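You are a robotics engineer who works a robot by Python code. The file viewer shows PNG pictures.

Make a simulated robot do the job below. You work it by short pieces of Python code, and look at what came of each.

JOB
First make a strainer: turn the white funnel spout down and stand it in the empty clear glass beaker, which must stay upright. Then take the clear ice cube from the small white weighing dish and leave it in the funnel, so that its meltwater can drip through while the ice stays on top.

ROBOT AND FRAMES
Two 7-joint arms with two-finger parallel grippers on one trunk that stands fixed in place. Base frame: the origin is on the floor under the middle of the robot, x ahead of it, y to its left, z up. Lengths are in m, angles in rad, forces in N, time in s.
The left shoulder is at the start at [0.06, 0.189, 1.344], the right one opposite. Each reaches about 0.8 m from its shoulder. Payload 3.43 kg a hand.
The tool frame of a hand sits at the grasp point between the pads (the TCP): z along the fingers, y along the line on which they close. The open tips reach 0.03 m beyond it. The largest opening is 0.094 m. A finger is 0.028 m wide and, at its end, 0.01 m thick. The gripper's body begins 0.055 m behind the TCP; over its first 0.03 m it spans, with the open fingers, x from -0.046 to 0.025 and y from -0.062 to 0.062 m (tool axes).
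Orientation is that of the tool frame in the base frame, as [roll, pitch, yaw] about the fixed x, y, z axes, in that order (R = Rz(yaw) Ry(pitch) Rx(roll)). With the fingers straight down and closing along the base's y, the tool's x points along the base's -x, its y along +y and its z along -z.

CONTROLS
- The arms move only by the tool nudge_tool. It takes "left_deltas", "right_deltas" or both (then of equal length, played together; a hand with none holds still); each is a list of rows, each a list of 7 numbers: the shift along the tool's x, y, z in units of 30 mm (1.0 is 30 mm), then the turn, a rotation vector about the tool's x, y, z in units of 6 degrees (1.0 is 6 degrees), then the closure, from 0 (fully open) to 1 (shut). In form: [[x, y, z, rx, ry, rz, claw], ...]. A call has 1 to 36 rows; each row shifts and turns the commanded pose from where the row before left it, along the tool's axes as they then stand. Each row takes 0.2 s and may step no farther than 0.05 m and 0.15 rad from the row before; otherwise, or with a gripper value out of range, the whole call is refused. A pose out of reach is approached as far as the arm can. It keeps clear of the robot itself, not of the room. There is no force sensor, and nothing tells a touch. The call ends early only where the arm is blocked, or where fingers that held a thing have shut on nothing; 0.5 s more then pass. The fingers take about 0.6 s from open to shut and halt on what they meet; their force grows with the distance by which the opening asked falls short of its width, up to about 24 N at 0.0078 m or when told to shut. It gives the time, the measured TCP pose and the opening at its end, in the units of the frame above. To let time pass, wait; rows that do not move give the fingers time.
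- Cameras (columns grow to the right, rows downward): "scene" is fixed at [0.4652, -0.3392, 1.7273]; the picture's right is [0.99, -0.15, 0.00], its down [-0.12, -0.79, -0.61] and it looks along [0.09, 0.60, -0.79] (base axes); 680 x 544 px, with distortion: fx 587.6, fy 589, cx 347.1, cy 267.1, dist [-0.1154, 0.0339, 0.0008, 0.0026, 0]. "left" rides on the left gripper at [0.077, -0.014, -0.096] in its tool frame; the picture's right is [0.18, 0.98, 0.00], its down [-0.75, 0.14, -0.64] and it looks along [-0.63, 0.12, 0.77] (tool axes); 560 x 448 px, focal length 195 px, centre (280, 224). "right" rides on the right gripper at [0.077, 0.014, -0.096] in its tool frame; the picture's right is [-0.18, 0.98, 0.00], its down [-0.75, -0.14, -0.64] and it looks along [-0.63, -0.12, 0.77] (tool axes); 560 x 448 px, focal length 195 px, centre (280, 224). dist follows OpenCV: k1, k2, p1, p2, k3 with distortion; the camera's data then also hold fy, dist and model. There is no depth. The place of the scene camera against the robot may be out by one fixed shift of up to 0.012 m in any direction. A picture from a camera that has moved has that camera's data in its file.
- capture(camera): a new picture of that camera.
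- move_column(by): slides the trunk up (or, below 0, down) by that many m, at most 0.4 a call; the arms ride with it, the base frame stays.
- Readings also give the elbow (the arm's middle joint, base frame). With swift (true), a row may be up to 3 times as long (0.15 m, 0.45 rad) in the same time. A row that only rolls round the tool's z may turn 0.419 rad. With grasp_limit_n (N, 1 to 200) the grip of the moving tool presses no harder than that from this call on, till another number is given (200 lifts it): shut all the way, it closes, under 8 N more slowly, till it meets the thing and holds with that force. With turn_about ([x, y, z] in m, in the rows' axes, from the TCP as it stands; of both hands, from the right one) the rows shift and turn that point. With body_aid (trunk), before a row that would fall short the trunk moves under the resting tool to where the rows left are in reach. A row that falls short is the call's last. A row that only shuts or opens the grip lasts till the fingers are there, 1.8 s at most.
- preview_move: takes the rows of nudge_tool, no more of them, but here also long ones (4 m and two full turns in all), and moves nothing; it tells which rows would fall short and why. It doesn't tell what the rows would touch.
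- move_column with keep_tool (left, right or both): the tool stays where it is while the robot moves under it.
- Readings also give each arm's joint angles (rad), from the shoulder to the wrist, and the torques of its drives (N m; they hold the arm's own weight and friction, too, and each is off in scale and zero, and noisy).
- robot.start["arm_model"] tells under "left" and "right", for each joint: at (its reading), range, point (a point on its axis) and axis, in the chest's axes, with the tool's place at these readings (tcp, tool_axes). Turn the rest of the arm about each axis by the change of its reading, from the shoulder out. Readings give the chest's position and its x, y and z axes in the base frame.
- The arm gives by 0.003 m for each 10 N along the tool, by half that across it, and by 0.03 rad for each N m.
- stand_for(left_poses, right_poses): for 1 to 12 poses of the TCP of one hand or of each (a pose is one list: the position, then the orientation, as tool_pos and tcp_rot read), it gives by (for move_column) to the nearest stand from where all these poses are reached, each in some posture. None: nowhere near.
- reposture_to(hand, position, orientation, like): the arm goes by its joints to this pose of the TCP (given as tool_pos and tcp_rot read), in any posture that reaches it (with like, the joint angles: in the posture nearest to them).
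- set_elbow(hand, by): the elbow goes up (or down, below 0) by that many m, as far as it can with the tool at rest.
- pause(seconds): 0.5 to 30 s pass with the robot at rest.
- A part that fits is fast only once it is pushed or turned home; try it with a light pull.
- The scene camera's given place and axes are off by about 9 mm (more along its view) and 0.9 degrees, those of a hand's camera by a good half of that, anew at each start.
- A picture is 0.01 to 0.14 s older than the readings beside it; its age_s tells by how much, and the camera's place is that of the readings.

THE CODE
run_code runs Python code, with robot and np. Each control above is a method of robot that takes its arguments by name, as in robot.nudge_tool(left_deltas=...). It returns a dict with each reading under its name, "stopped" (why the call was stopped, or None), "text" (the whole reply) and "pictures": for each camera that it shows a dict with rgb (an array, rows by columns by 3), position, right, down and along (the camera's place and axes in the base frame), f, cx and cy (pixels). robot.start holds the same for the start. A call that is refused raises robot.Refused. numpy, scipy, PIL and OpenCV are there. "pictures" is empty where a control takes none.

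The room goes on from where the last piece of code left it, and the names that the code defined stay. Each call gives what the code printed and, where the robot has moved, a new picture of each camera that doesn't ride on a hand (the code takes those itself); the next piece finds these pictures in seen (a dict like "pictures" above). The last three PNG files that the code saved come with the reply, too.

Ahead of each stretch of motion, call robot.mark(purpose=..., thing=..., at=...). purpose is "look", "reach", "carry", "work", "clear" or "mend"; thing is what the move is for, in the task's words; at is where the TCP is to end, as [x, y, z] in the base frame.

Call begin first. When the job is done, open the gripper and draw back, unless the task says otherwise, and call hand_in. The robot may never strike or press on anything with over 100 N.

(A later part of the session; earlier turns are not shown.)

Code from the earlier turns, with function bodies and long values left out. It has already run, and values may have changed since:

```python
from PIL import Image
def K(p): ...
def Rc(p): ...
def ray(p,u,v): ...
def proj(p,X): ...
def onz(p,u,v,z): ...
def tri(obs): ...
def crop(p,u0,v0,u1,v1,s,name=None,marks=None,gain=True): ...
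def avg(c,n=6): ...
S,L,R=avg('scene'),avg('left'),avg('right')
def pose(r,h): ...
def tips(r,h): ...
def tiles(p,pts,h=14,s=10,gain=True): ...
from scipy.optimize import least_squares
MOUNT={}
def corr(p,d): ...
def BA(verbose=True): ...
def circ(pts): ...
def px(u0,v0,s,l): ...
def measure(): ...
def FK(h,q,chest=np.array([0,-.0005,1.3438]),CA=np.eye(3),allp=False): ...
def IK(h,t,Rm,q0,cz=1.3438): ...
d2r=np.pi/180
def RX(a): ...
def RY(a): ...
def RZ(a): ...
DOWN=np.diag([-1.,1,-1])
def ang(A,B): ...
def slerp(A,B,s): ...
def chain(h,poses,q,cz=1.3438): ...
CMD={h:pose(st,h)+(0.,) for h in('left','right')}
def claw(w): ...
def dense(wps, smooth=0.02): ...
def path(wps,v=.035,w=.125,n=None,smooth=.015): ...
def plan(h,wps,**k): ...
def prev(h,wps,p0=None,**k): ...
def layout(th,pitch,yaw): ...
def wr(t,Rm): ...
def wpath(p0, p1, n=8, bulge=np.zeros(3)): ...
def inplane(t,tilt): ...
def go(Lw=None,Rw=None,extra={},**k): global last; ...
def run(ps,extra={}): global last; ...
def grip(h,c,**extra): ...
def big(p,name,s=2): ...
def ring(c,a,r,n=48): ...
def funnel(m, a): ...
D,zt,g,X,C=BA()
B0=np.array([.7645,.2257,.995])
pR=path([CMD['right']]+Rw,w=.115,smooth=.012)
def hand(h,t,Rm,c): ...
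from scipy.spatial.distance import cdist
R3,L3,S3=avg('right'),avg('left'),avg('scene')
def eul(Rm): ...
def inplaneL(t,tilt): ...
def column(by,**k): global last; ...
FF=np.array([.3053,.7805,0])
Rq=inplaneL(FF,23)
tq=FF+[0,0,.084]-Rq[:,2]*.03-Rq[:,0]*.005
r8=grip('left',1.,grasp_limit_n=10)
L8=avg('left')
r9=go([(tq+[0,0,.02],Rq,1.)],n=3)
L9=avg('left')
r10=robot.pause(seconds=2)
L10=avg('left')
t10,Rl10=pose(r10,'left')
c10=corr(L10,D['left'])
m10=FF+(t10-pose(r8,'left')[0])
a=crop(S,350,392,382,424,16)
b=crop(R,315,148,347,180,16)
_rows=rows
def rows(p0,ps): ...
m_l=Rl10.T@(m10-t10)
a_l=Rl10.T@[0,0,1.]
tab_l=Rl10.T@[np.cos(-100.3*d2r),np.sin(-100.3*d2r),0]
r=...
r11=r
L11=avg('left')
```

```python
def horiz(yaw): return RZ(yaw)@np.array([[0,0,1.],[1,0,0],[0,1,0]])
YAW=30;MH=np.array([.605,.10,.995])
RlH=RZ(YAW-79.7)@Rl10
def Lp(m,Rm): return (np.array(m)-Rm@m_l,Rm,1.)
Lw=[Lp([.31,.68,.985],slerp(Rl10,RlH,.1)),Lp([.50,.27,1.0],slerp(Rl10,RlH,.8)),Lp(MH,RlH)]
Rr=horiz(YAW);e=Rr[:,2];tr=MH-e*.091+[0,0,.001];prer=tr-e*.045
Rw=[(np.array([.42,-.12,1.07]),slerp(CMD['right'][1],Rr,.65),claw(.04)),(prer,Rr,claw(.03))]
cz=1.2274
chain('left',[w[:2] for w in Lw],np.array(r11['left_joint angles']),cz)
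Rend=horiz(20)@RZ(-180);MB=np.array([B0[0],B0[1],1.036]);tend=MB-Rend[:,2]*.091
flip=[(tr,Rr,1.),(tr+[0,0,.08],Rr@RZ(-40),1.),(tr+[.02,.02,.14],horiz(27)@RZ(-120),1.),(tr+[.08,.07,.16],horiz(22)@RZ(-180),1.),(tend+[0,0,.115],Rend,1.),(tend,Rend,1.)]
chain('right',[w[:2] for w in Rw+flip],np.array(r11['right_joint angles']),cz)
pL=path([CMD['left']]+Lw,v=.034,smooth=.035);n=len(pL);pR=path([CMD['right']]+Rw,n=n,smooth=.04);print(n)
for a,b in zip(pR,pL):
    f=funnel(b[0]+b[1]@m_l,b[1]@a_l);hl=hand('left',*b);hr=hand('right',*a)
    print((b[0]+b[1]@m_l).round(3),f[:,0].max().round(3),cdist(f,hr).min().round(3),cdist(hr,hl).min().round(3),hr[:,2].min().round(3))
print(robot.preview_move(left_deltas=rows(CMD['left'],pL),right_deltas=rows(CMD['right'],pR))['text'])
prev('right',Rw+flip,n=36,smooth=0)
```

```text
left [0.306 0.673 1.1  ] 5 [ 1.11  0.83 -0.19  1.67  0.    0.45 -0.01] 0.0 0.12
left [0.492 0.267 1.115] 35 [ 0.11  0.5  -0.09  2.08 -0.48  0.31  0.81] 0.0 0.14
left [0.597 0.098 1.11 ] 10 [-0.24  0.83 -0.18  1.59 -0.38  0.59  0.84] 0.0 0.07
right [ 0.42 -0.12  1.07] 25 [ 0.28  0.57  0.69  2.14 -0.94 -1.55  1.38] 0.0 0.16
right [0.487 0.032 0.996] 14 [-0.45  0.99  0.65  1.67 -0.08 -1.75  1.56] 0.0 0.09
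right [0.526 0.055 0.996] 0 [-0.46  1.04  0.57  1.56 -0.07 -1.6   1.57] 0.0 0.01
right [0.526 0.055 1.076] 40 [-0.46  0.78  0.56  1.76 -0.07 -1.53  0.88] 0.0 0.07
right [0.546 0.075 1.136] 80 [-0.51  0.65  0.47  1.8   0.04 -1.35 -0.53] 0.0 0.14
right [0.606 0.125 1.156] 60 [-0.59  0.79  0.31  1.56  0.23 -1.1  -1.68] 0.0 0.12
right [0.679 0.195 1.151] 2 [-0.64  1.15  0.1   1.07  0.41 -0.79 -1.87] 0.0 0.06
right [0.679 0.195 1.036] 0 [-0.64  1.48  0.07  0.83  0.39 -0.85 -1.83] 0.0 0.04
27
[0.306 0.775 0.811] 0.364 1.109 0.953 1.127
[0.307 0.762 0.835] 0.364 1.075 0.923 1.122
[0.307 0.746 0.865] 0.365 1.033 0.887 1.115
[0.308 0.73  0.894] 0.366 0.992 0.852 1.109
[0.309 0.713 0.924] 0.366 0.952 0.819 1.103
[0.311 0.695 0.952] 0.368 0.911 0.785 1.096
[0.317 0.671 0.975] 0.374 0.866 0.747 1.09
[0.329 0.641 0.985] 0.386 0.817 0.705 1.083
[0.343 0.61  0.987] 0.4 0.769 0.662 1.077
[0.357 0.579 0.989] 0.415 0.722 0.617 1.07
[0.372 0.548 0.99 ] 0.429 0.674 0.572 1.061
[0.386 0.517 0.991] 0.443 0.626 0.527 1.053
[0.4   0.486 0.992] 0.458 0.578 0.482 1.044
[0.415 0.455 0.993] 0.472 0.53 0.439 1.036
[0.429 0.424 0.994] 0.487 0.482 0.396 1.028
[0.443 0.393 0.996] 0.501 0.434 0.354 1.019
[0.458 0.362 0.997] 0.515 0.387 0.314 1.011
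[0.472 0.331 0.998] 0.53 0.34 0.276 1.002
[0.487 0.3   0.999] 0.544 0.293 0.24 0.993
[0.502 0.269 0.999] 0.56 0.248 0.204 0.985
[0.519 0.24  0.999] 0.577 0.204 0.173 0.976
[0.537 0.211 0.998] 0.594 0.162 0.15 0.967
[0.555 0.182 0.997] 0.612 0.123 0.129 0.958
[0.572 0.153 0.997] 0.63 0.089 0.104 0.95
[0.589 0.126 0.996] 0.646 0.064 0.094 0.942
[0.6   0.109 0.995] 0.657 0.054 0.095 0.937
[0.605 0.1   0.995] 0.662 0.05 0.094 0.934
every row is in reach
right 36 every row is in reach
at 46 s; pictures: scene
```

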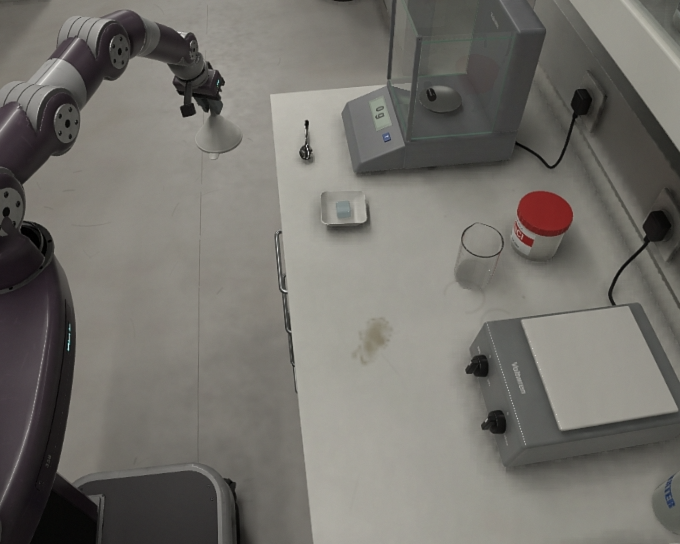

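```python
robot.mark(purpose='mend',thing='white funnel',at=Lw[-1][0].tolist())
r12=run({'left':pL,'right':pR})
R12,L12,S12=avg('right'),avg('left'),avg('scene')
def tabpts(m,a,d):
    s=np.cross(a,d);return np.array([m+d*r+s*y+a*.001 for r in np.linspace(.058,.08,6) for y in(-.011,.011)])
t,Rm=pose(r12,'left');m12=t+Rm@m_l;a12=Rm@a_l;d12=Rm@tab_l;f=np.vstack([funnel(m12,a12),tabpts(m12,a12,d12)]);print(m12,a12,d12)
crop(R12,200,40,460,260,5,'a.png',proj(corr(R12,D['right']),f))
Image.fromarray(np.hstack([crop(p,200,0,370,260,3) for p in(L10,L12)])).save('b.png')
crop(S12,300,220,470,390,6,'c.png',proj(corr(S12,D['scene']),f))
```

```text
t: 52.2
left_tool_pos: [0.5934, 0.0957, 1.1108]
left_tcp_rot: [3.138, 0.401, -2.832]
left_width: 0.0184
left_joint angles: [-0.255, 0.745, -0.04, 1.534, -0.387, 0.593, 0.853]
left_joint torques: [0.17, -15.23, -10.02, -5.57, -0.01, -0.37, -0.07]
left_elbow: [0.2858, 0.1294, 1.4419]
right_tool_pos: [0.4868, 0.0327, 0.9987]
right_tcp_rot: [1.569, -0.007, 2.098]
right_width: 0.0294
right_joint angles: [-0.445, 0.974, 0.661, 1.682, -0.084, -1.751, 1.562]
right_joint torques: [-0.11, -11.32, -5.89, -0.29, 0.0, -1.0, 0.05]
right_elbow: [0.3196, -0.0685, 1.2709]
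left joints allow a turn about the tool's z of: [3.84, -2.094]
right joints allow a turn about the tool's z of: [1.396, -4.538]
trunk travel left (down, up): [-0.799, 0.191]
chest position: [0.0024, 0.0001, 1.227]
chest axes: [[1.0, 0.0, -0.0022], [0.0, 1.0, -0.0002], [0.0022, 0.0002, 1.0]]
left err [-0.0037 -0.0025  0.0007] 0.33
right err [-0.0004  0.0007  0.0027] 0.46
[0.60172933 0.09777097 0.99573209] [-0.00324719 -0.00297522  0.9999903 ] [-0.86790937 -0.496704   -0.00429611]
at 52 s; pictures: scene, a.png, b.png, c.png
```

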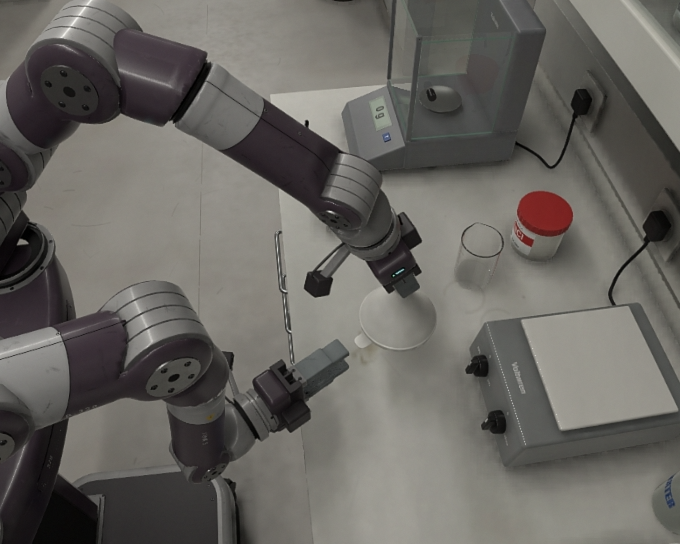

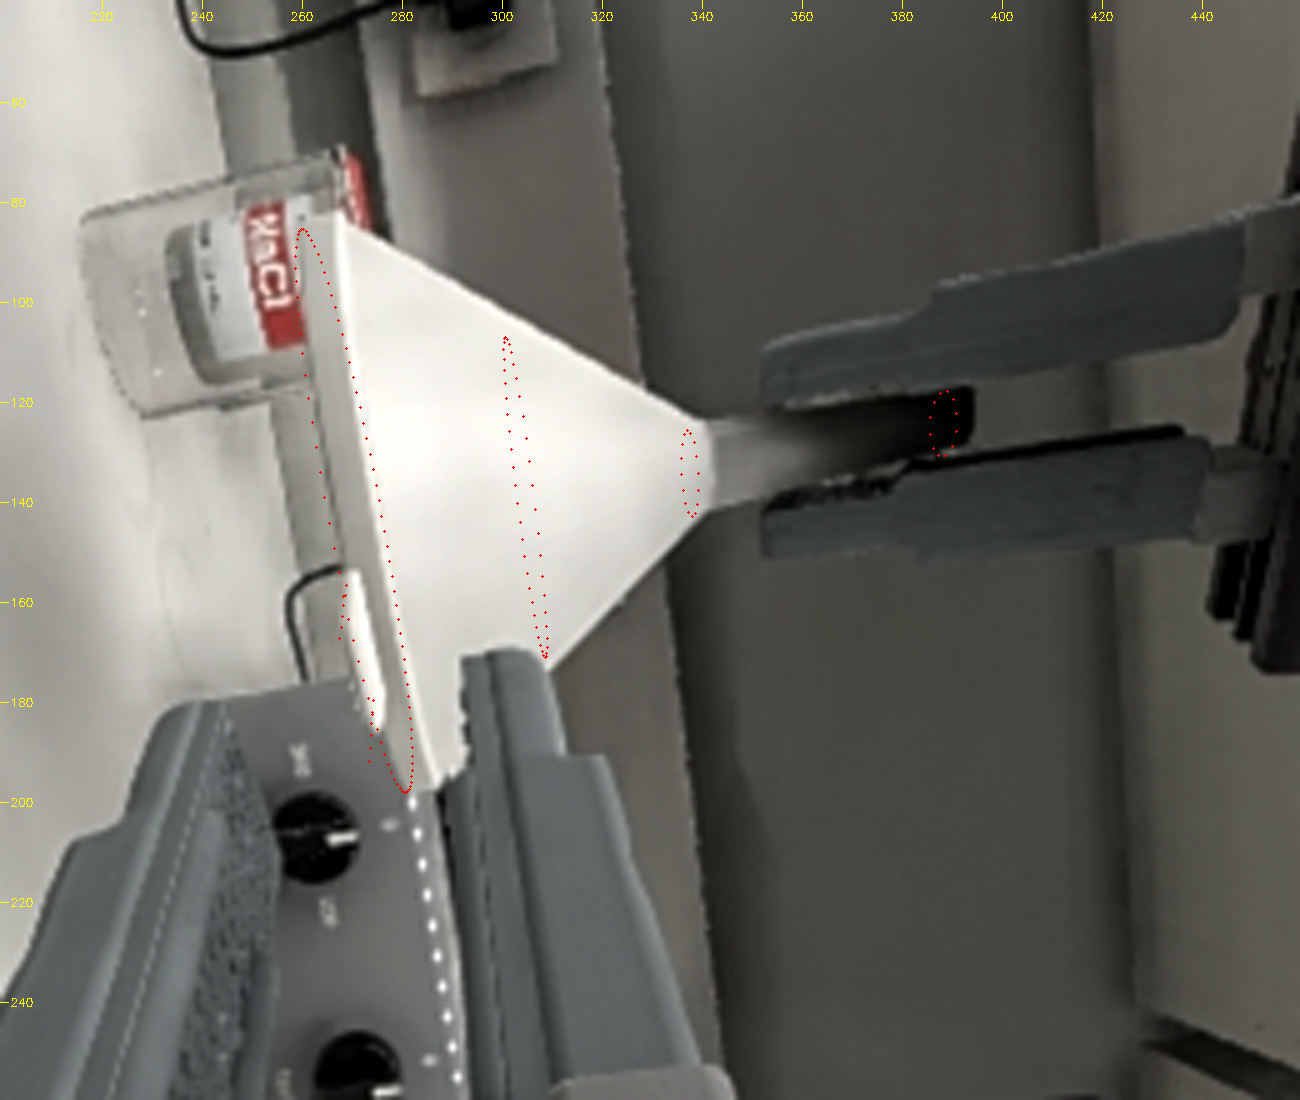

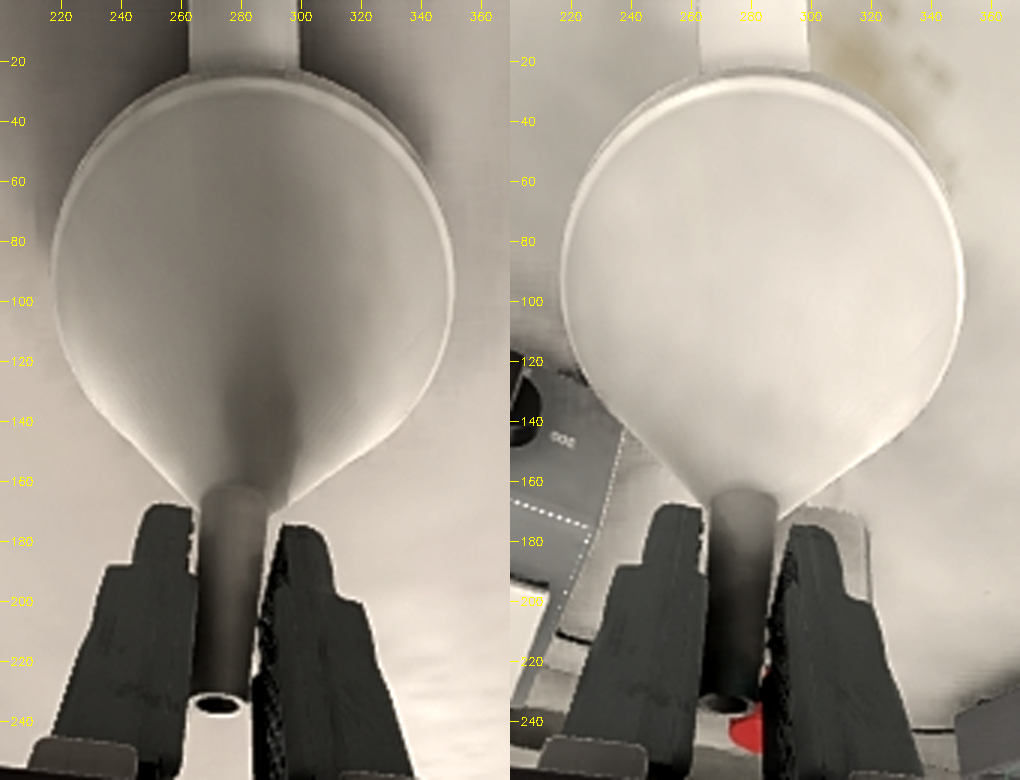

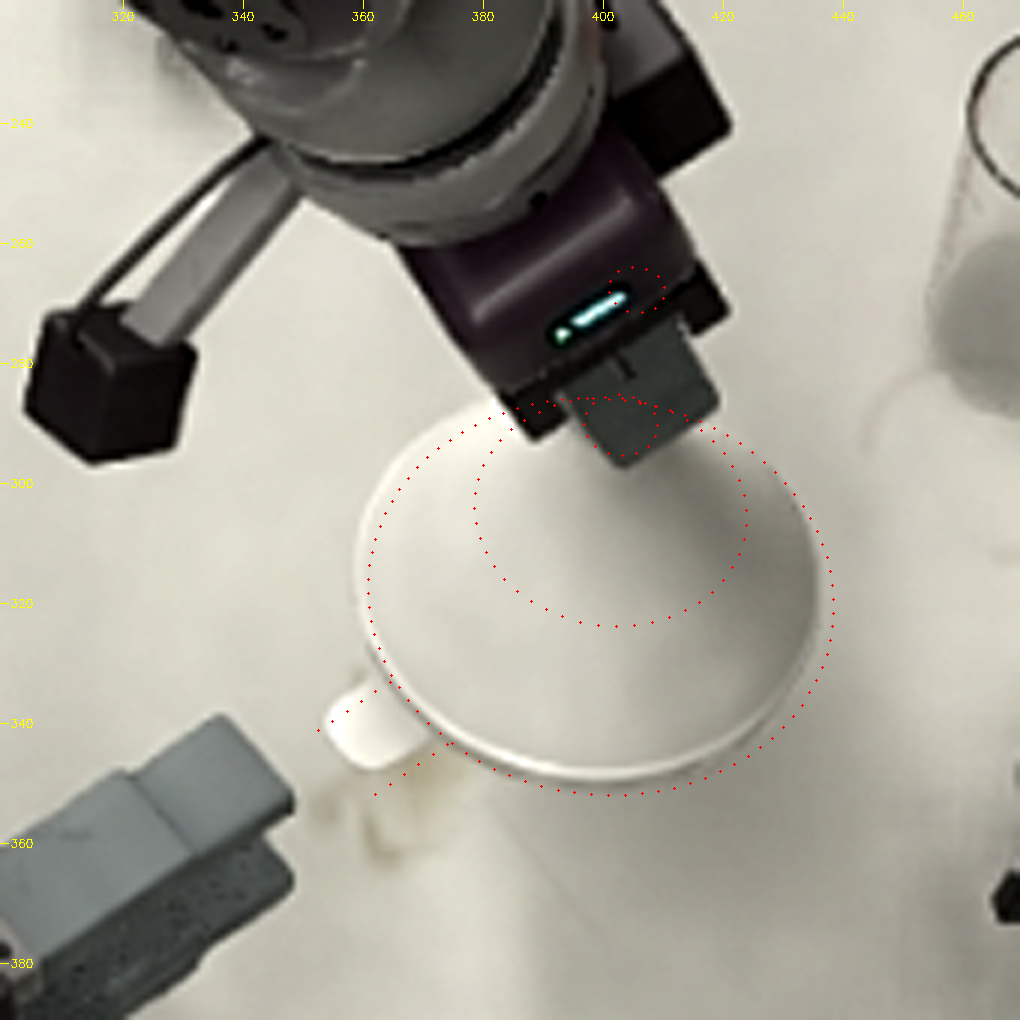

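```python
cR,cS=corr(R12,D['right']),corr(S12,D['scene'])
rimS12=px(300,220,6,[(355,570),(380,675),(470,757),(600,786),(720,760),(800,680),(823,590)])
def dring(c,ctr,a,r,pts): 
    q=proj(c,ring(ctr,a,r,720));return cdist(np.array(pts),q).min(1)
def ff(x):
    m=x[:3];a=np.array([x[3],x[4],1]);a/=np.linalg.norm(a)
    return np.r_[dring(cS,m,a,.0578,rimS12),proj(cR,m+a*.1222)[0]-[391.7,122.8],proj(cR,m+a*.0703)[0]-[340.8,132.3],dring(cR,m+a*.004,a,.0578,px(200,40,5,[(340,212),(432,791)])),(a[:2]-a12[:2])/.01]
s=least_squares(ff,np.r_[m12+[-.002,0,.002],a12[:2]],x_scale=.01,diff_step=1e-4);print(s.x,s.fun.round(1))
mm=s.x[:3];tR,RR=pose(r12,'right');print('mouth in right tool',RR.T@(mm-tR))
tb=[onz(cS,u,v,mm[2]+.002) for u,v in px(300,220,6,[(372,680),(325,722),(368,768),(428,740)])];print([(RR.T@(p-tR)).round(4) for p in tb])
ft=[onz(cS,u,v,tR[2]+.0165) for u,v in px(300,220,6,[(296,812)])]+[onz(cS,u,v,tR[2]-.0165) for u,v in px(300,220,6,[(296,882)])];print('own tips',[(RR.T@(p-tR)).round(4) for p in ft])
f=np.vstack([funnel(mm,a12),tabpts(mm,a12,d12)])
crop(R12,245,130,315,210,12,'a.png',proj(cR,f))
```

```text
[ 0.59836218  0.09824711  0.99916095 -0.00322499 -0.00425052] [ 0.2  0.1  0.1  0.6  0.1  0.4  0.   0.1 -0.2 -0.6  0.4  0.3  1.   0.  -0.1]
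mouth in right tool [0.00052115 0.00022488 0.12939256]
[array([0.011 , 0.0023, 0.0693]), array([0.0089, 0.0023, 0.0532]), array([-0.0072,  0.0024,  0.0534]), array([-0.0101,  0.0024,  0.0694])]
own tips [array([-0.0118,  0.0165,  0.0281]), array([-0.0127, -0.0165,  0.0274])]
at 52 s; pictures: a.png
```

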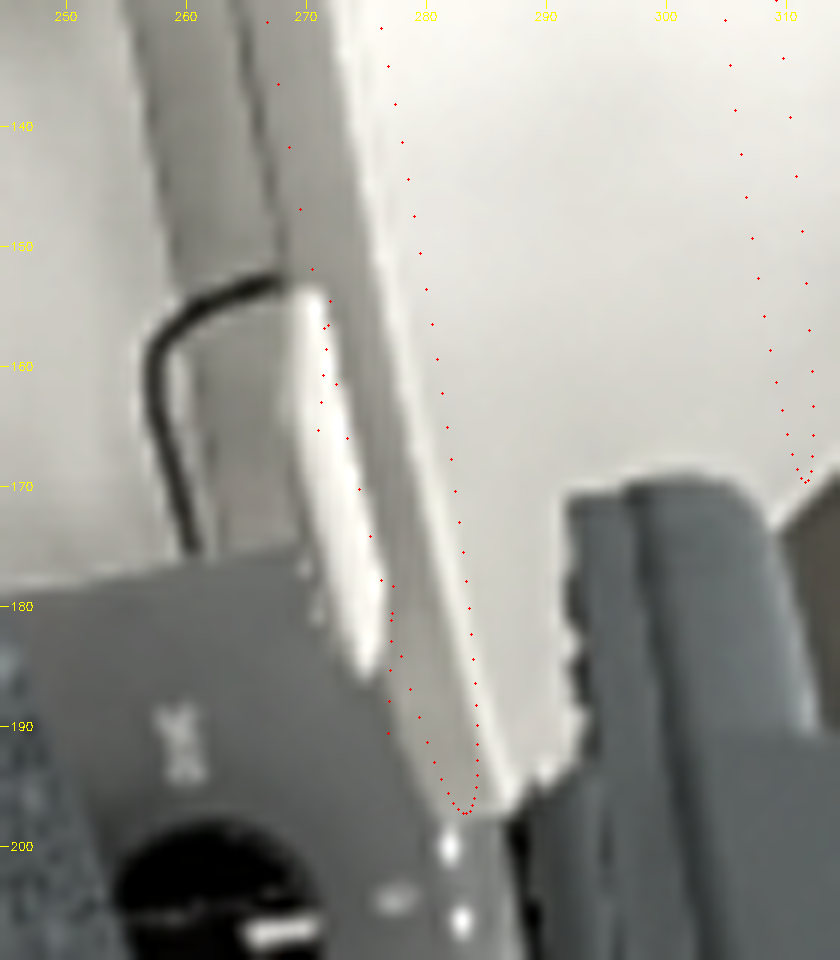

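```python
def sync(h): CMD[h]=(pose(last,h)[0],)+CMD[h][1:]
sync('left');sync('right')
tr=tR+RR@[.0005,-.0013,.039]
robot.mark(purpose='reach',thing='white funnel',at=tr.tolist())
r13=go(Rw=[(tr,Rr,claw(.02))],v=.014)
R13,L13,S13=avg('right'),avg('left'),avg('scene')
crop(R13,220,110,330,260,7,'a.png');crop(L13,220,0,350,70,8,'b.png');crop(S13,320,290,410,380,10,'c.png')
```

```text
t: 53.5
left_tool_pos: [0.5934, 0.0958, 1.1108]
left_tcp_rot: [3.138, 0.399, -2.832]
left_width: 0.0184
left_joint angles: [-0.255, 0.745, -0.04, 1.534, -0.386, 0.595, 0.853]
left_joint torques: [0.06, -15.21, -9.92, -5.52, -0.04, -0.4, -0.05]
left_elbow: [0.2858, 0.1294, 1.4419]
right_tool_pos: [0.5184, 0.0526, 0.9977]
right_tcp_rot: [1.567, -0.008, 2.099]
right_width: 0.0208
right_joint angles: [-0.459, 1.014, 0.593, 1.587, -0.07, -1.63, 1.574]
right_joint torques: [0.37, -12.28, -6.48, -0.69, -0.03, -0.93, 0.04]
right_elbow: [0.3216, -0.06, 1.269]
right joints allow a turn about the tool's z of: [1.396, -4.538]
trunk travel left (down, up): [-0.799, 0.191]
chest position: [0.0024, 0.0002, 1.227]
chest axes: [[1.0, 0.0, -0.0022], [0.0, 1.0, -0.0003], [0.0022, 0.0003, 1.0]]
right err [-0.0019 -0.0002  0.0002] 0.57
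at 54 s; pictures: scene, a.png, b.png, c.png
```

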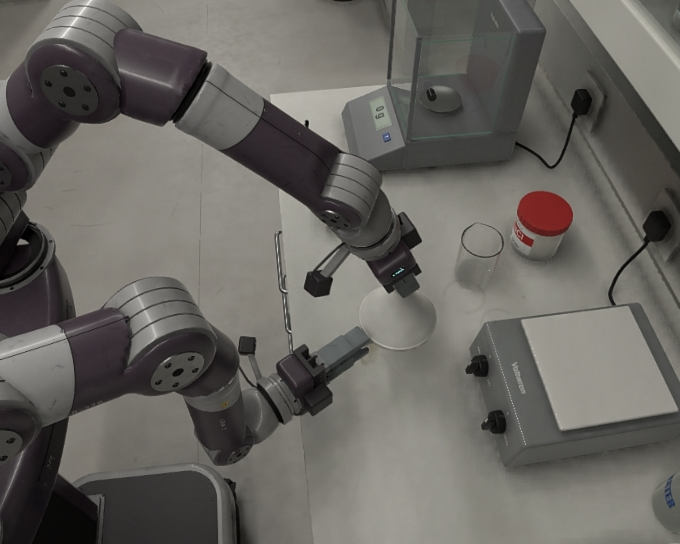

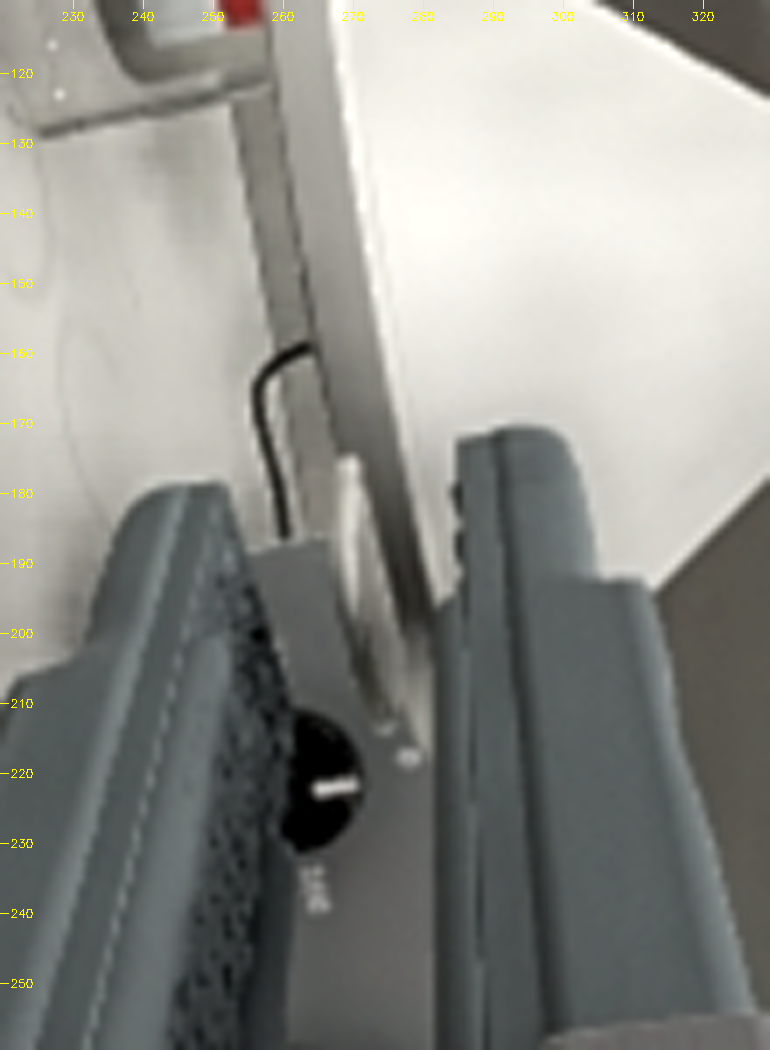

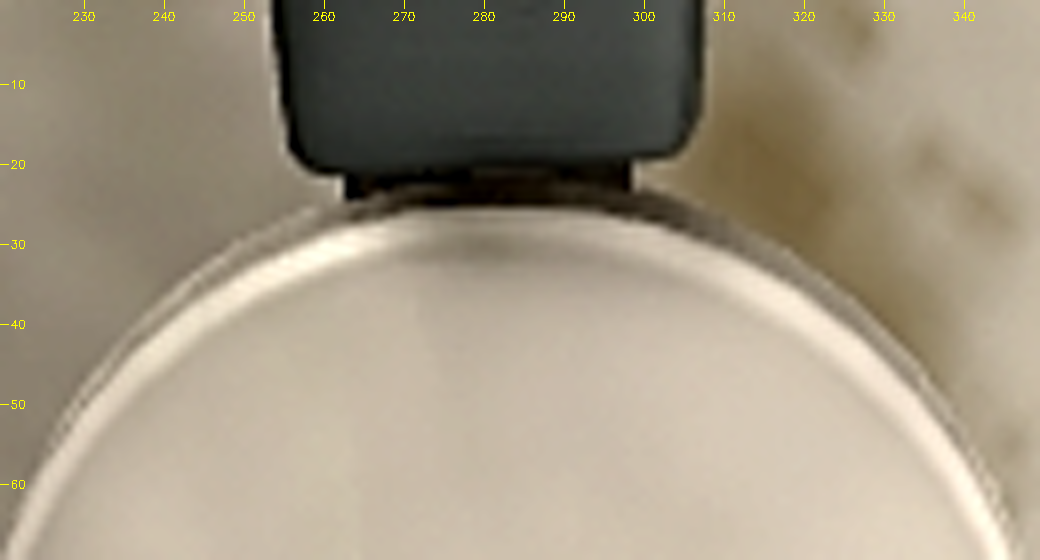

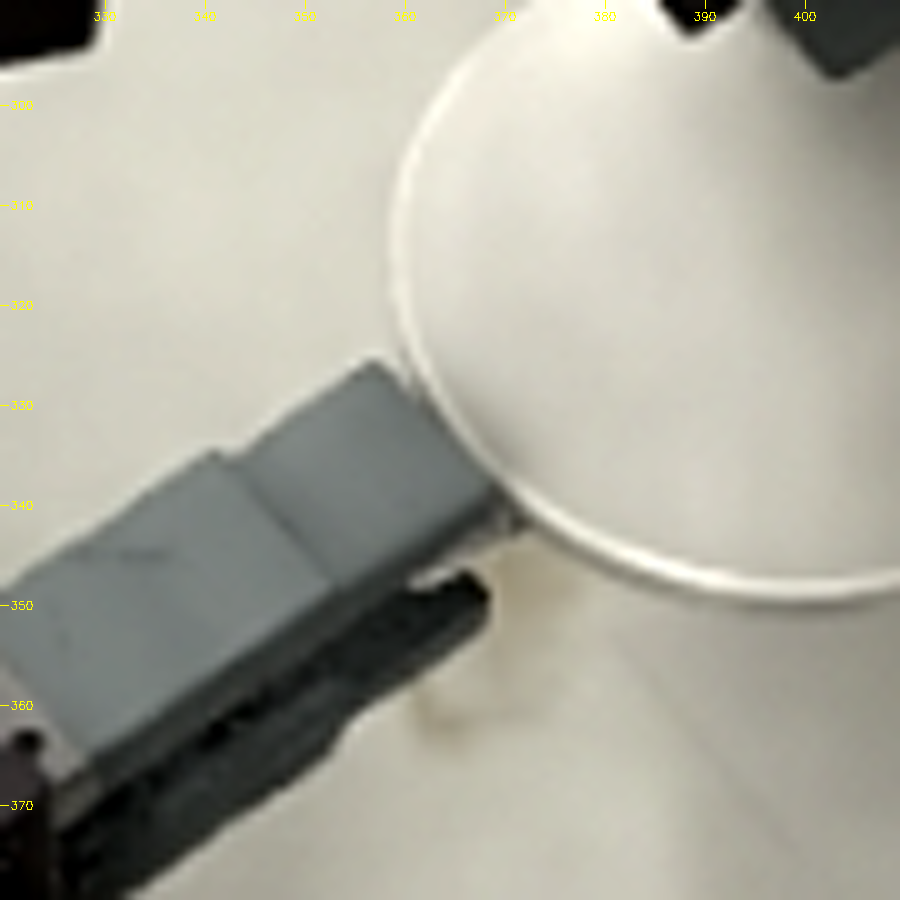

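```python
r14=grip('right',1.,grasp_limit_n=12)
R14,L14=avg('right'),avg('left')
Image.fromarray(np.hstack([crop(p,225,140,315,270,6) for p in(R14,R3)])).save('a.png');crop(L14,220,0,350,70,8,'b.png')
Image.fromarray(np.hstack([np.clip(128+4*(a['rgb'].astype(int)-b['rgb']),0,255).astype(np.uint8) for a,b in((L14,L13),(R14,R13))])).save('c.png')
```

```text
t: 55.1
left_tool_pos: [0.5934, 0.0959, 1.1108]
left_tcp_rot: [3.136, 0.401, -2.834]
left_width: 0.0184
left_joint angles: [-0.255, 0.745, -0.04, 1.534, -0.389, 0.595, 0.853]
left_joint torques: [-0.39, -14.7, -9.97, -5.54, 0.06, -0.48, 0.01]
left_elbow: [0.2858, 0.1294, 1.4419]
right_tool_pos: [0.5183, 0.0531, 0.9975]
right_tcp_rot: [1.569, -0.004, 2.1]
right_width: 0.002
right_joint angles: [-0.461, 1.014, 0.593, 1.587, -0.066, -1.628, 1.573]
right_joint torques: [-0.36, -12.25, -6.69, -1.16, -0.16, -0.99, 0.03]
right_elbow: [0.3216, -0.06, 1.269]
right joints allow a turn about the tool's z of: [1.396, -4.538]
trunk travel left (down, up): [-0.799, 0.191]
chest position: [0.0024, 0.0001, 1.227]
chest axes: [[1.0, 0.0, -0.0022], [0.0, 1.0, -0.0003], [0.0022, 0.0003, 1.0]]
right err [-0.002   0.0003  0.    ] 0.41
at 55 s; pictures: scene, a.png, b.png, c.png
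```

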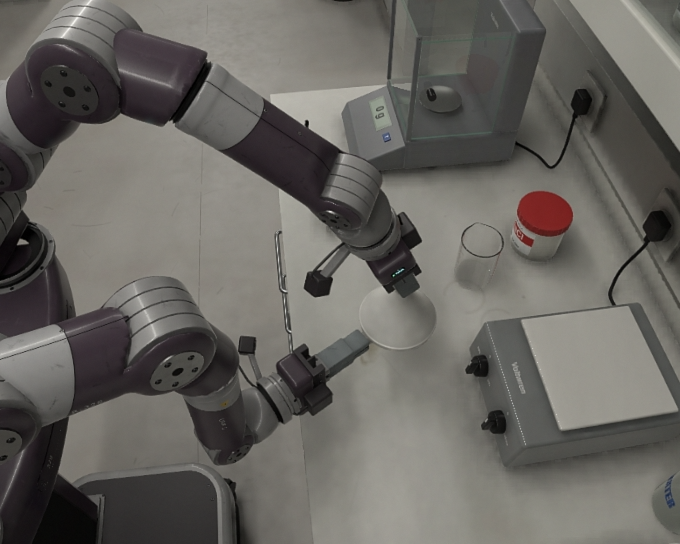

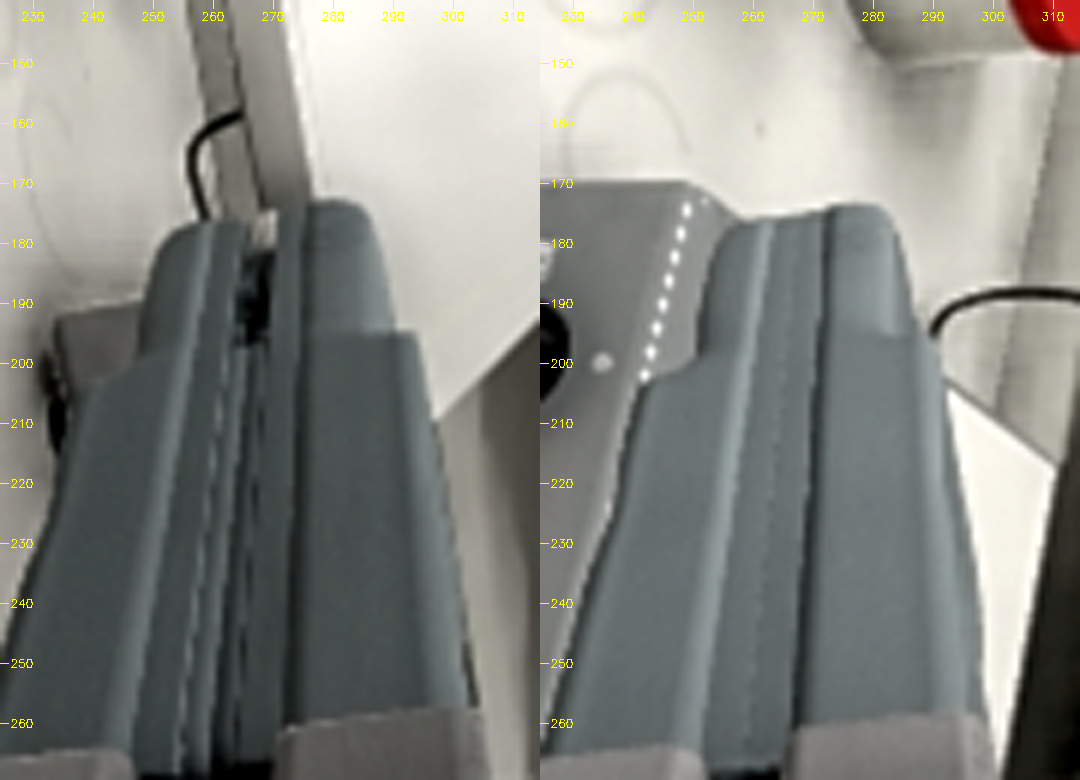

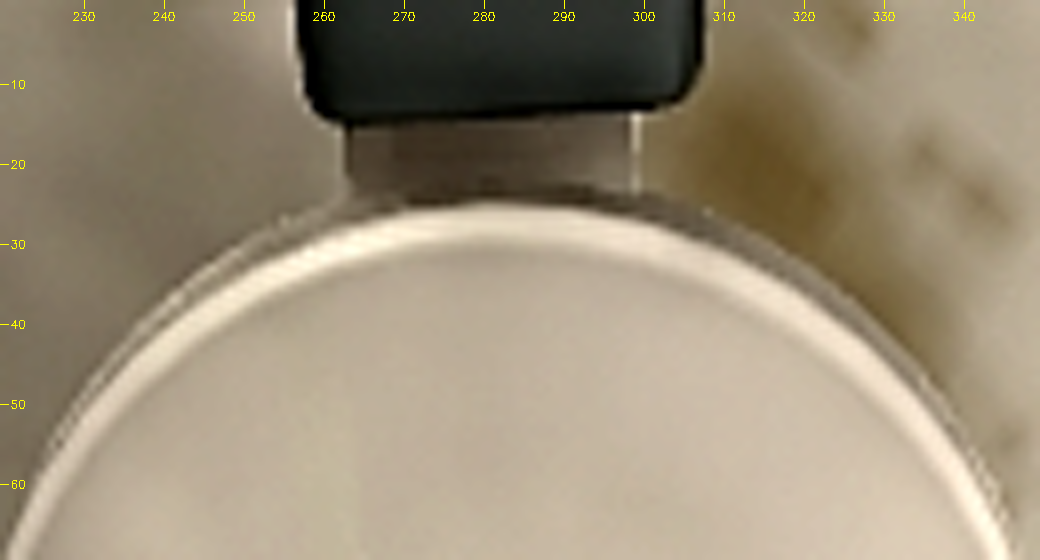

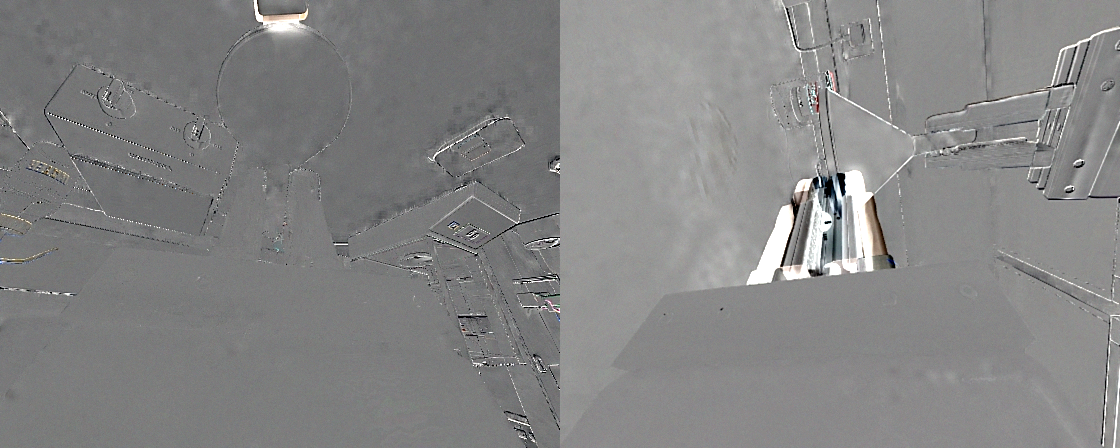

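```python
sync('left');sync('right')
tl0,Rl0,_=CMD['left']
ICE=np.array([.5555,.3955,.918]);Ri=RZ(-4)@RY(-8)@DOWN;wait=ICE-Ri[:,2]*.12
Lw=[(tl0-Rl0[:,2]*.075,Rl0,claw(.06)),(np.array([.545,.27,1.14]),slerp(Rl0,Ri,.5),claw(.06)),(wait,Ri,claw(.06))]
p=[(tl0,Rl0,claw(.06))];p+=path([p[0]]+Lw,smooth=.012)
chain('left',[w[:2] for w in Lw],np.array(r14['left_joint angles']),cz)
sp=mm+np.outer(np.linspace(.07,.123,20),[0,0,1]);print([cdist(hand('left',*q),sp).min().round(3) for q in p])
pv=robot.preview_move(left_deltas=rows(CMD['left'],p+[(ICE-Ri[:,2]*.02,Ri,0)]))['text'];print(pv)
if pv.startswith('every'):
    robot.mark(purpose='clear',thing='white funnel',at=wait.tolist())
    r15=run({'left':p})
    R15,L15,S15=avg('right'),avg('left'),avg('scene')
    Image.fromarray(np.vstack([crop(q,220,60,440,230,4) for q in(R14,R15)])).save('a.png');big(L15,'b.png')
```

```text
left [0.566 0.087 1.18 ] 1 [-0.29  0.6  -0.08  1.6  -0.34  0.72  0.82] 0.0 0.02
left [0.545 0.27  1.14 ] 13 [ 0.17  0.6  -0.05  1.69 -0.    0.64 -0.05] 0.0 0.09
left [0.539 0.397 1.037] 13 [ 0.44  0.93 -0.04  1.42  0.1   0.71 -0.58] 0.0 0.06
[np.float64(0.029), np.float64(0.029), np.float64(0.03), np.float64(0.038), np.float64(0.025), np.float64(0.038), np.float64(0.066), np.float64(0.094), np.float64(0.124), np.float64(0.15), np.float64(0.168), np.float64(0.189), np.float64(0.212), np.float64(0.228), np.float64(0.235)]
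every row is in reach
t: 59.6
left_tool_pos: [0.5423, 0.3959, 1.0387]
left_tcp_rot: [-3.139, 0.139, 3.063]
left_width: 0.0598
left_joint angles: [0.435, 0.899, 0.005, 1.391, 0.106, 0.723, -0.586]
left_joint torques: [-0.28, -15.55, -10.39, -5.08, 0.22, -0.21, -0.05]
left_elbow: [0.3048, 0.3058, 1.3981]
right_tool_pos: [0.5192, 0.0546, 0.9979]
right_tcp_rot: [1.569, -0.004, 2.1]
right_width: 0.0021
right_joint angles: [-0.461, 1.012, 0.595, 1.588, -0.068, -1.628, 1.573]
right_joint torques: [0.02, -12.02, -6.69, -1.1, 0.03, -1.02, 0.05]
right_elbow: [0.3216, -0.06, 1.269]
left joints allow a turn about the tool's z of: [2.269, -3.491]
trunk travel left (down, up): [-0.799, 0.191]
chest position: [0.0028, 0.001, 1.2264]
chest axes: [[1.0, 0.0, -0.0022], [0.0, 1.0, -0.0012], [0.0022, 0.0012, 1.0]]
left err [ 0.0035 -0.0008  0.0019] 0.55
at 60 s; pictures: scene, a.png, b.png
```

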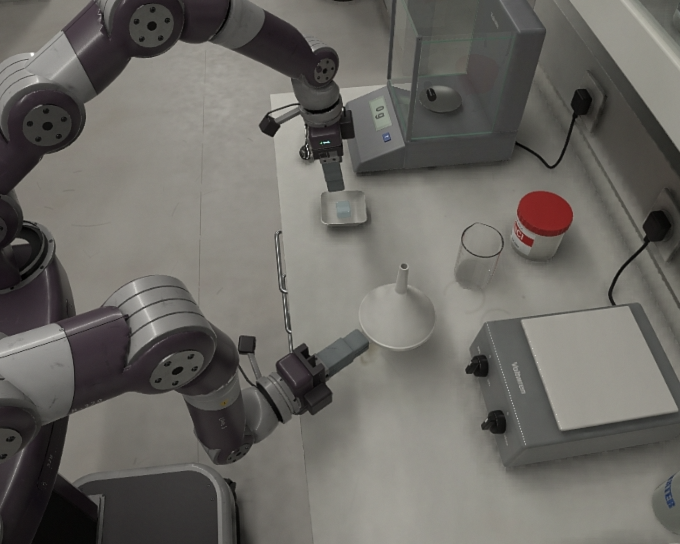

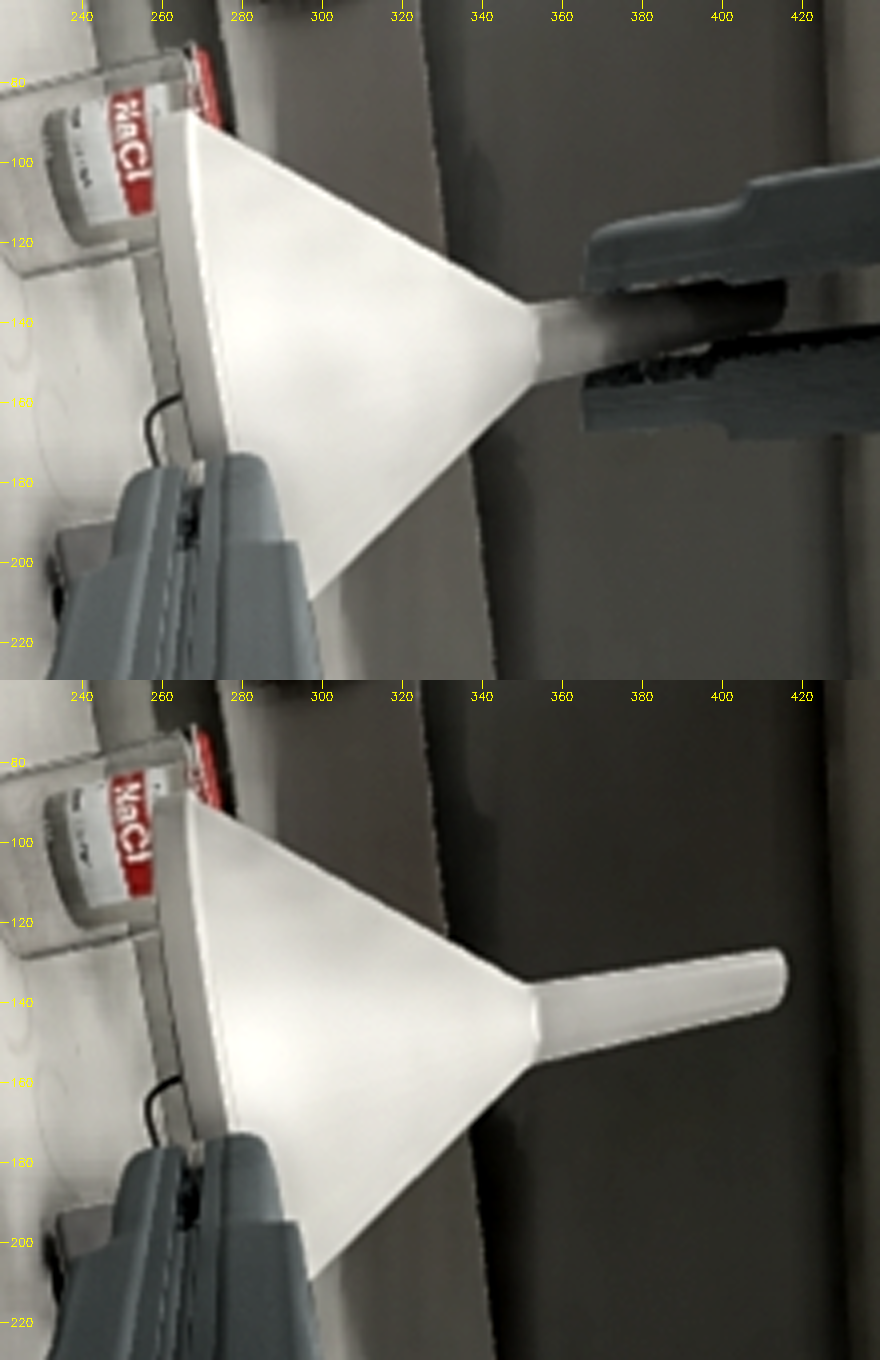

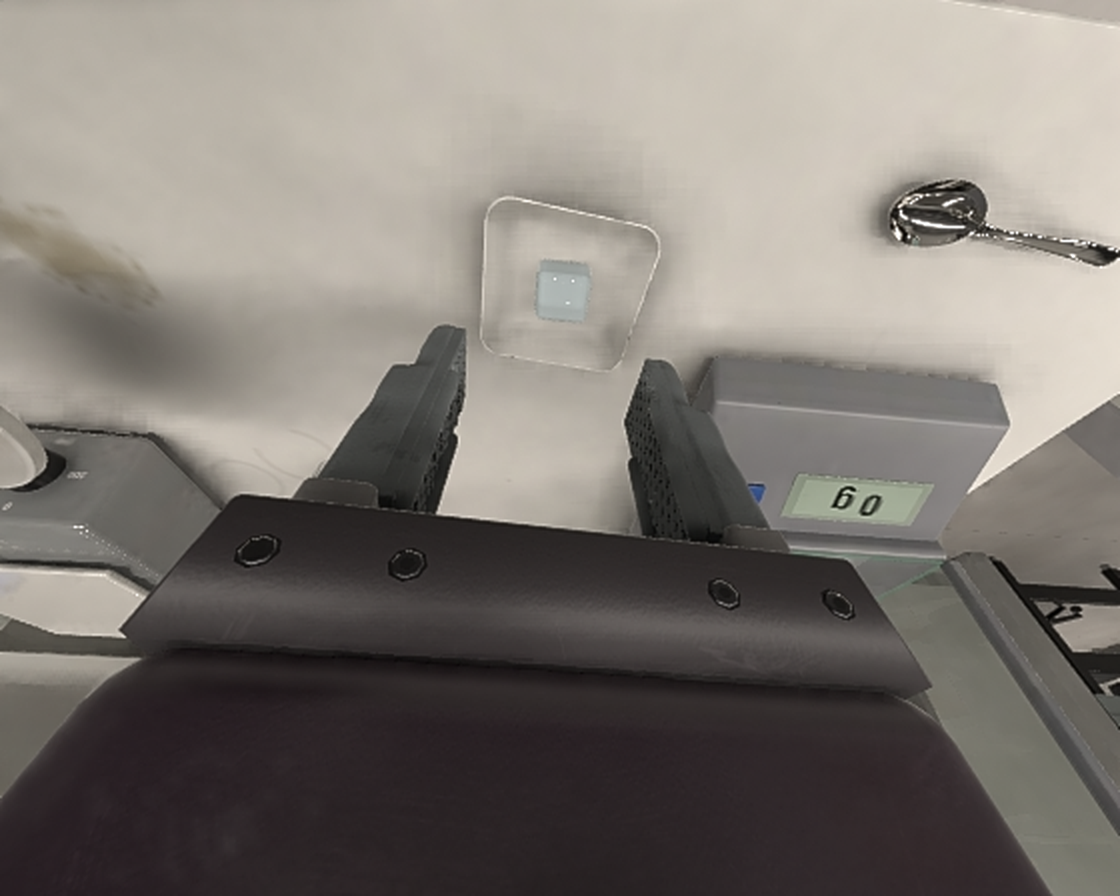

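```python
sync('right');sync('left')
mR=corr(MOUNT['right'],D['right'])
t15,RR15=pose(r15,'right');m_r=pose(r13,'right')[1].T@(mm-pose(r13,'right')[0]);print(m_r)
m_r=np.array([0,.0005,.092]);a_r=np.array([0,1.,0])
crop(R15,220,60,440,230,4,'a.png',proj(mR,funnel(m_r,a_r)))
t0=CMD['right'][0];Rend=horiz(22)@RZ(-180);tend=np.array([B0[0],B0[1],1.036])-Rend@m_r
Rw=[(t0+[.003,.002,.06],Rr@RZ(-35),1.),(t0+[.015,.01,.115],horiz(28)@RZ(-115),1.),(t0+[.05,.04,.145],horiz(25)@RZ(-180),1.),(tend+[0,0,.104],Rend,1.)]
pR=path([CMD['right']]+Rw,v=.028,w=.135,smooth=.015);print(len(pR))
hl=hand('left',*CMD['left']);bk=np.vstack([ring([B0[0],B0[1],z],[0,0,1],.035) for z in(.91,.95,.995)])
hp=np.array([[x,y,z] for x,z in((.69,.975),(.72,.995),(.77,1.015),(.85,1.015)) for y in np.linspace(-.11,.075,10)])
for a in pR+[(tend,Rend,1.)]:
    f=funnel(a[0]+a[1]@m_r,a[1]@a_r);hr=hand('right',*a);al=np.vstack([f,hr])
    print(al[:,2].min().round(3),cdist(al,hl).min().round(3),cdist(al,bk).min().round(3),cdist(al,hp).min().round(3))
print(robot.preview_move(right_deltas=rows(CMD['right'],pR+[(tend,Rend,1.)]))['text'])
```

```text
[-0.00086179  0.00111835  0.0920747 ]
31
0.94 0.194 0.115 0.048
0.948 0.193 0.116 0.058
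0.96 0.194 0.117 0.073
0.972 0.181 0.12 0.088
0.984 0.168 0.123 0.101
0.982 0.157 0.125 0.109
0.977 0.147 0.125 0.112
0.974 0.137 0.126 0.112
0.973 0.129 0.126 0.11
0.973 0.123 0.127 0.107
0.976 0.12 0.128 0.103
0.98 0.116 0.13 0.101
0.984 0.115 0.132 0.099
0.986 0.116 0.135 0.098
0.989 0.12 0.138 0.099
0.994 0.125 0.142 0.102
1.0 0.131 0.143 0.104
1.008 0.14 0.144 0.105
1.018 0.15 0.142 0.107
1.021 0.161 0.133 0.112
1.017 0.17 0.124 0.118
1.015 0.165 0.117 0.114
1.014 0.161 0.112 0.1
1.016 0.159 0.108 0.086
1.018 0.153 0.092 0.08
1.018 0.149 0.066 0.089
1.018 0.148 0.042 0.1
1.017 0.15 0.024 0.116
1.017 0.136 0.022 0.131
1.017 0.127 0.03 0.133
1.017 0.123 0.036 0.13
0.913 0.123 0.006 0.049
every row is in reach
at 60 s; pictures: scene, a.png
```

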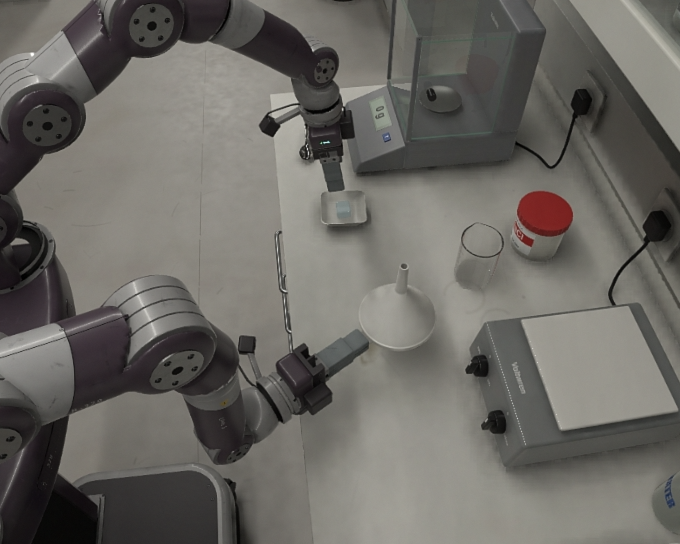

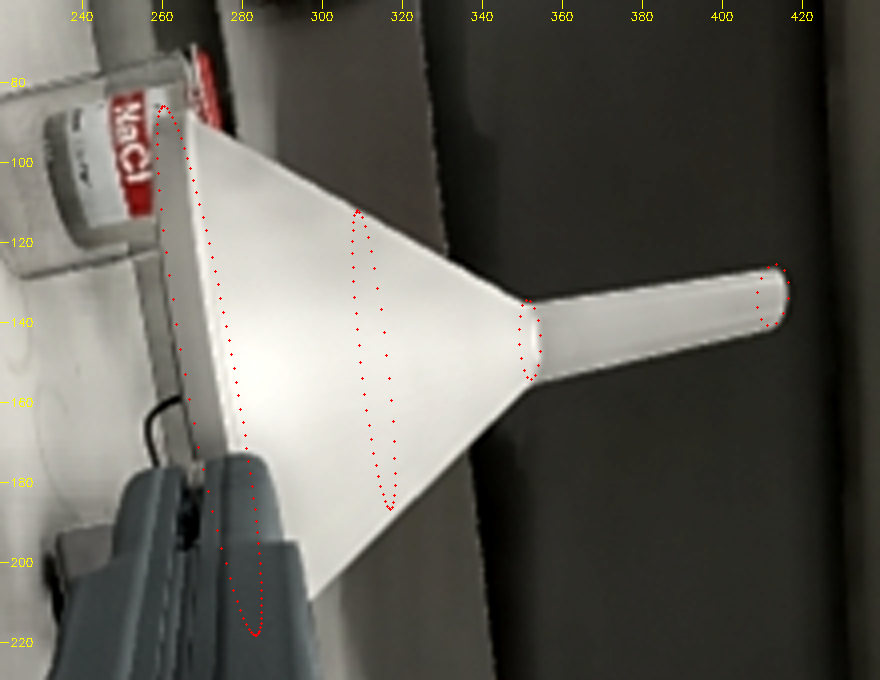

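```python
robot.mark(purpose='carry',thing='white funnel',at=tend.tolist())
r16=run({'right':pR})
R16,S16=avg('right'),avg('scene');cR=corr(R16,D['right'])
t,Rm=pose(r16,'right');print('mouth',t+Rm@m_r,Rm@a_r)
bk=np.vstack([ring(B0,[0,0,1],.0342),ring([B0[0],B0[1],zt],[0,0,1],.033)]);f=np.vstack([funnel(t+Rm@m_r,Rm@a_r),bk])
crop(R16,220,20,560,240,4,'a.png',proj(cR,f));crop(S16,400,110,570,310,5,'b.png',proj(C['S'],f))
```

```text
t: 66.8
left_tool_pos: [0.542, 0.3963, 1.0382]
left_tcp_rot: [-3.139, 0.139, 3.062]
left_width: 0.0598
left_joint angles: [0.435, 0.897, 0.005, 1.395, 0.106, 0.721, -0.588]
left_joint torques: [-0.08, -16.12, -10.08, -4.96, 0.2, -0.28, -0.04]
left_elbow: [0.3048, 0.3058, 1.3981]
right_tool_pos: [0.6795, 0.1894, 1.1407]
right_tcp_rot: [-1.57, 0.006, -1.185]
right_width: 0.0021
right_joint angles: [-0.613, 1.107, 0.185, 1.059, 0.318, -0.81, -1.789]
right_joint torques: [0.29, -15.82, -9.75, -5.0, -0.35, -0.99, 0.03]
right_elbow: [0.3113, -0.0146, 1.3085]
right joints allow a turn about the tool's z of: [4.712, -1.222]
trunk travel left (down, up): [-0.799, 0.191]
chest position: [0.003, 0.0026, 1.2265]
chest axes: [[1.0, 0.0, -0.0025], [0.0, 1.0, -0.0017], [0.0025, 0.0017, 1.0]]
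right err [ 0.0003 -0.0018  0.0002] 0.36
mouth [0.76473729 0.22402184 1.14027327] [-0.00151997  0.00585861 -0.99998168]
at 67 s; pictures: scene, a.png, b.png
```

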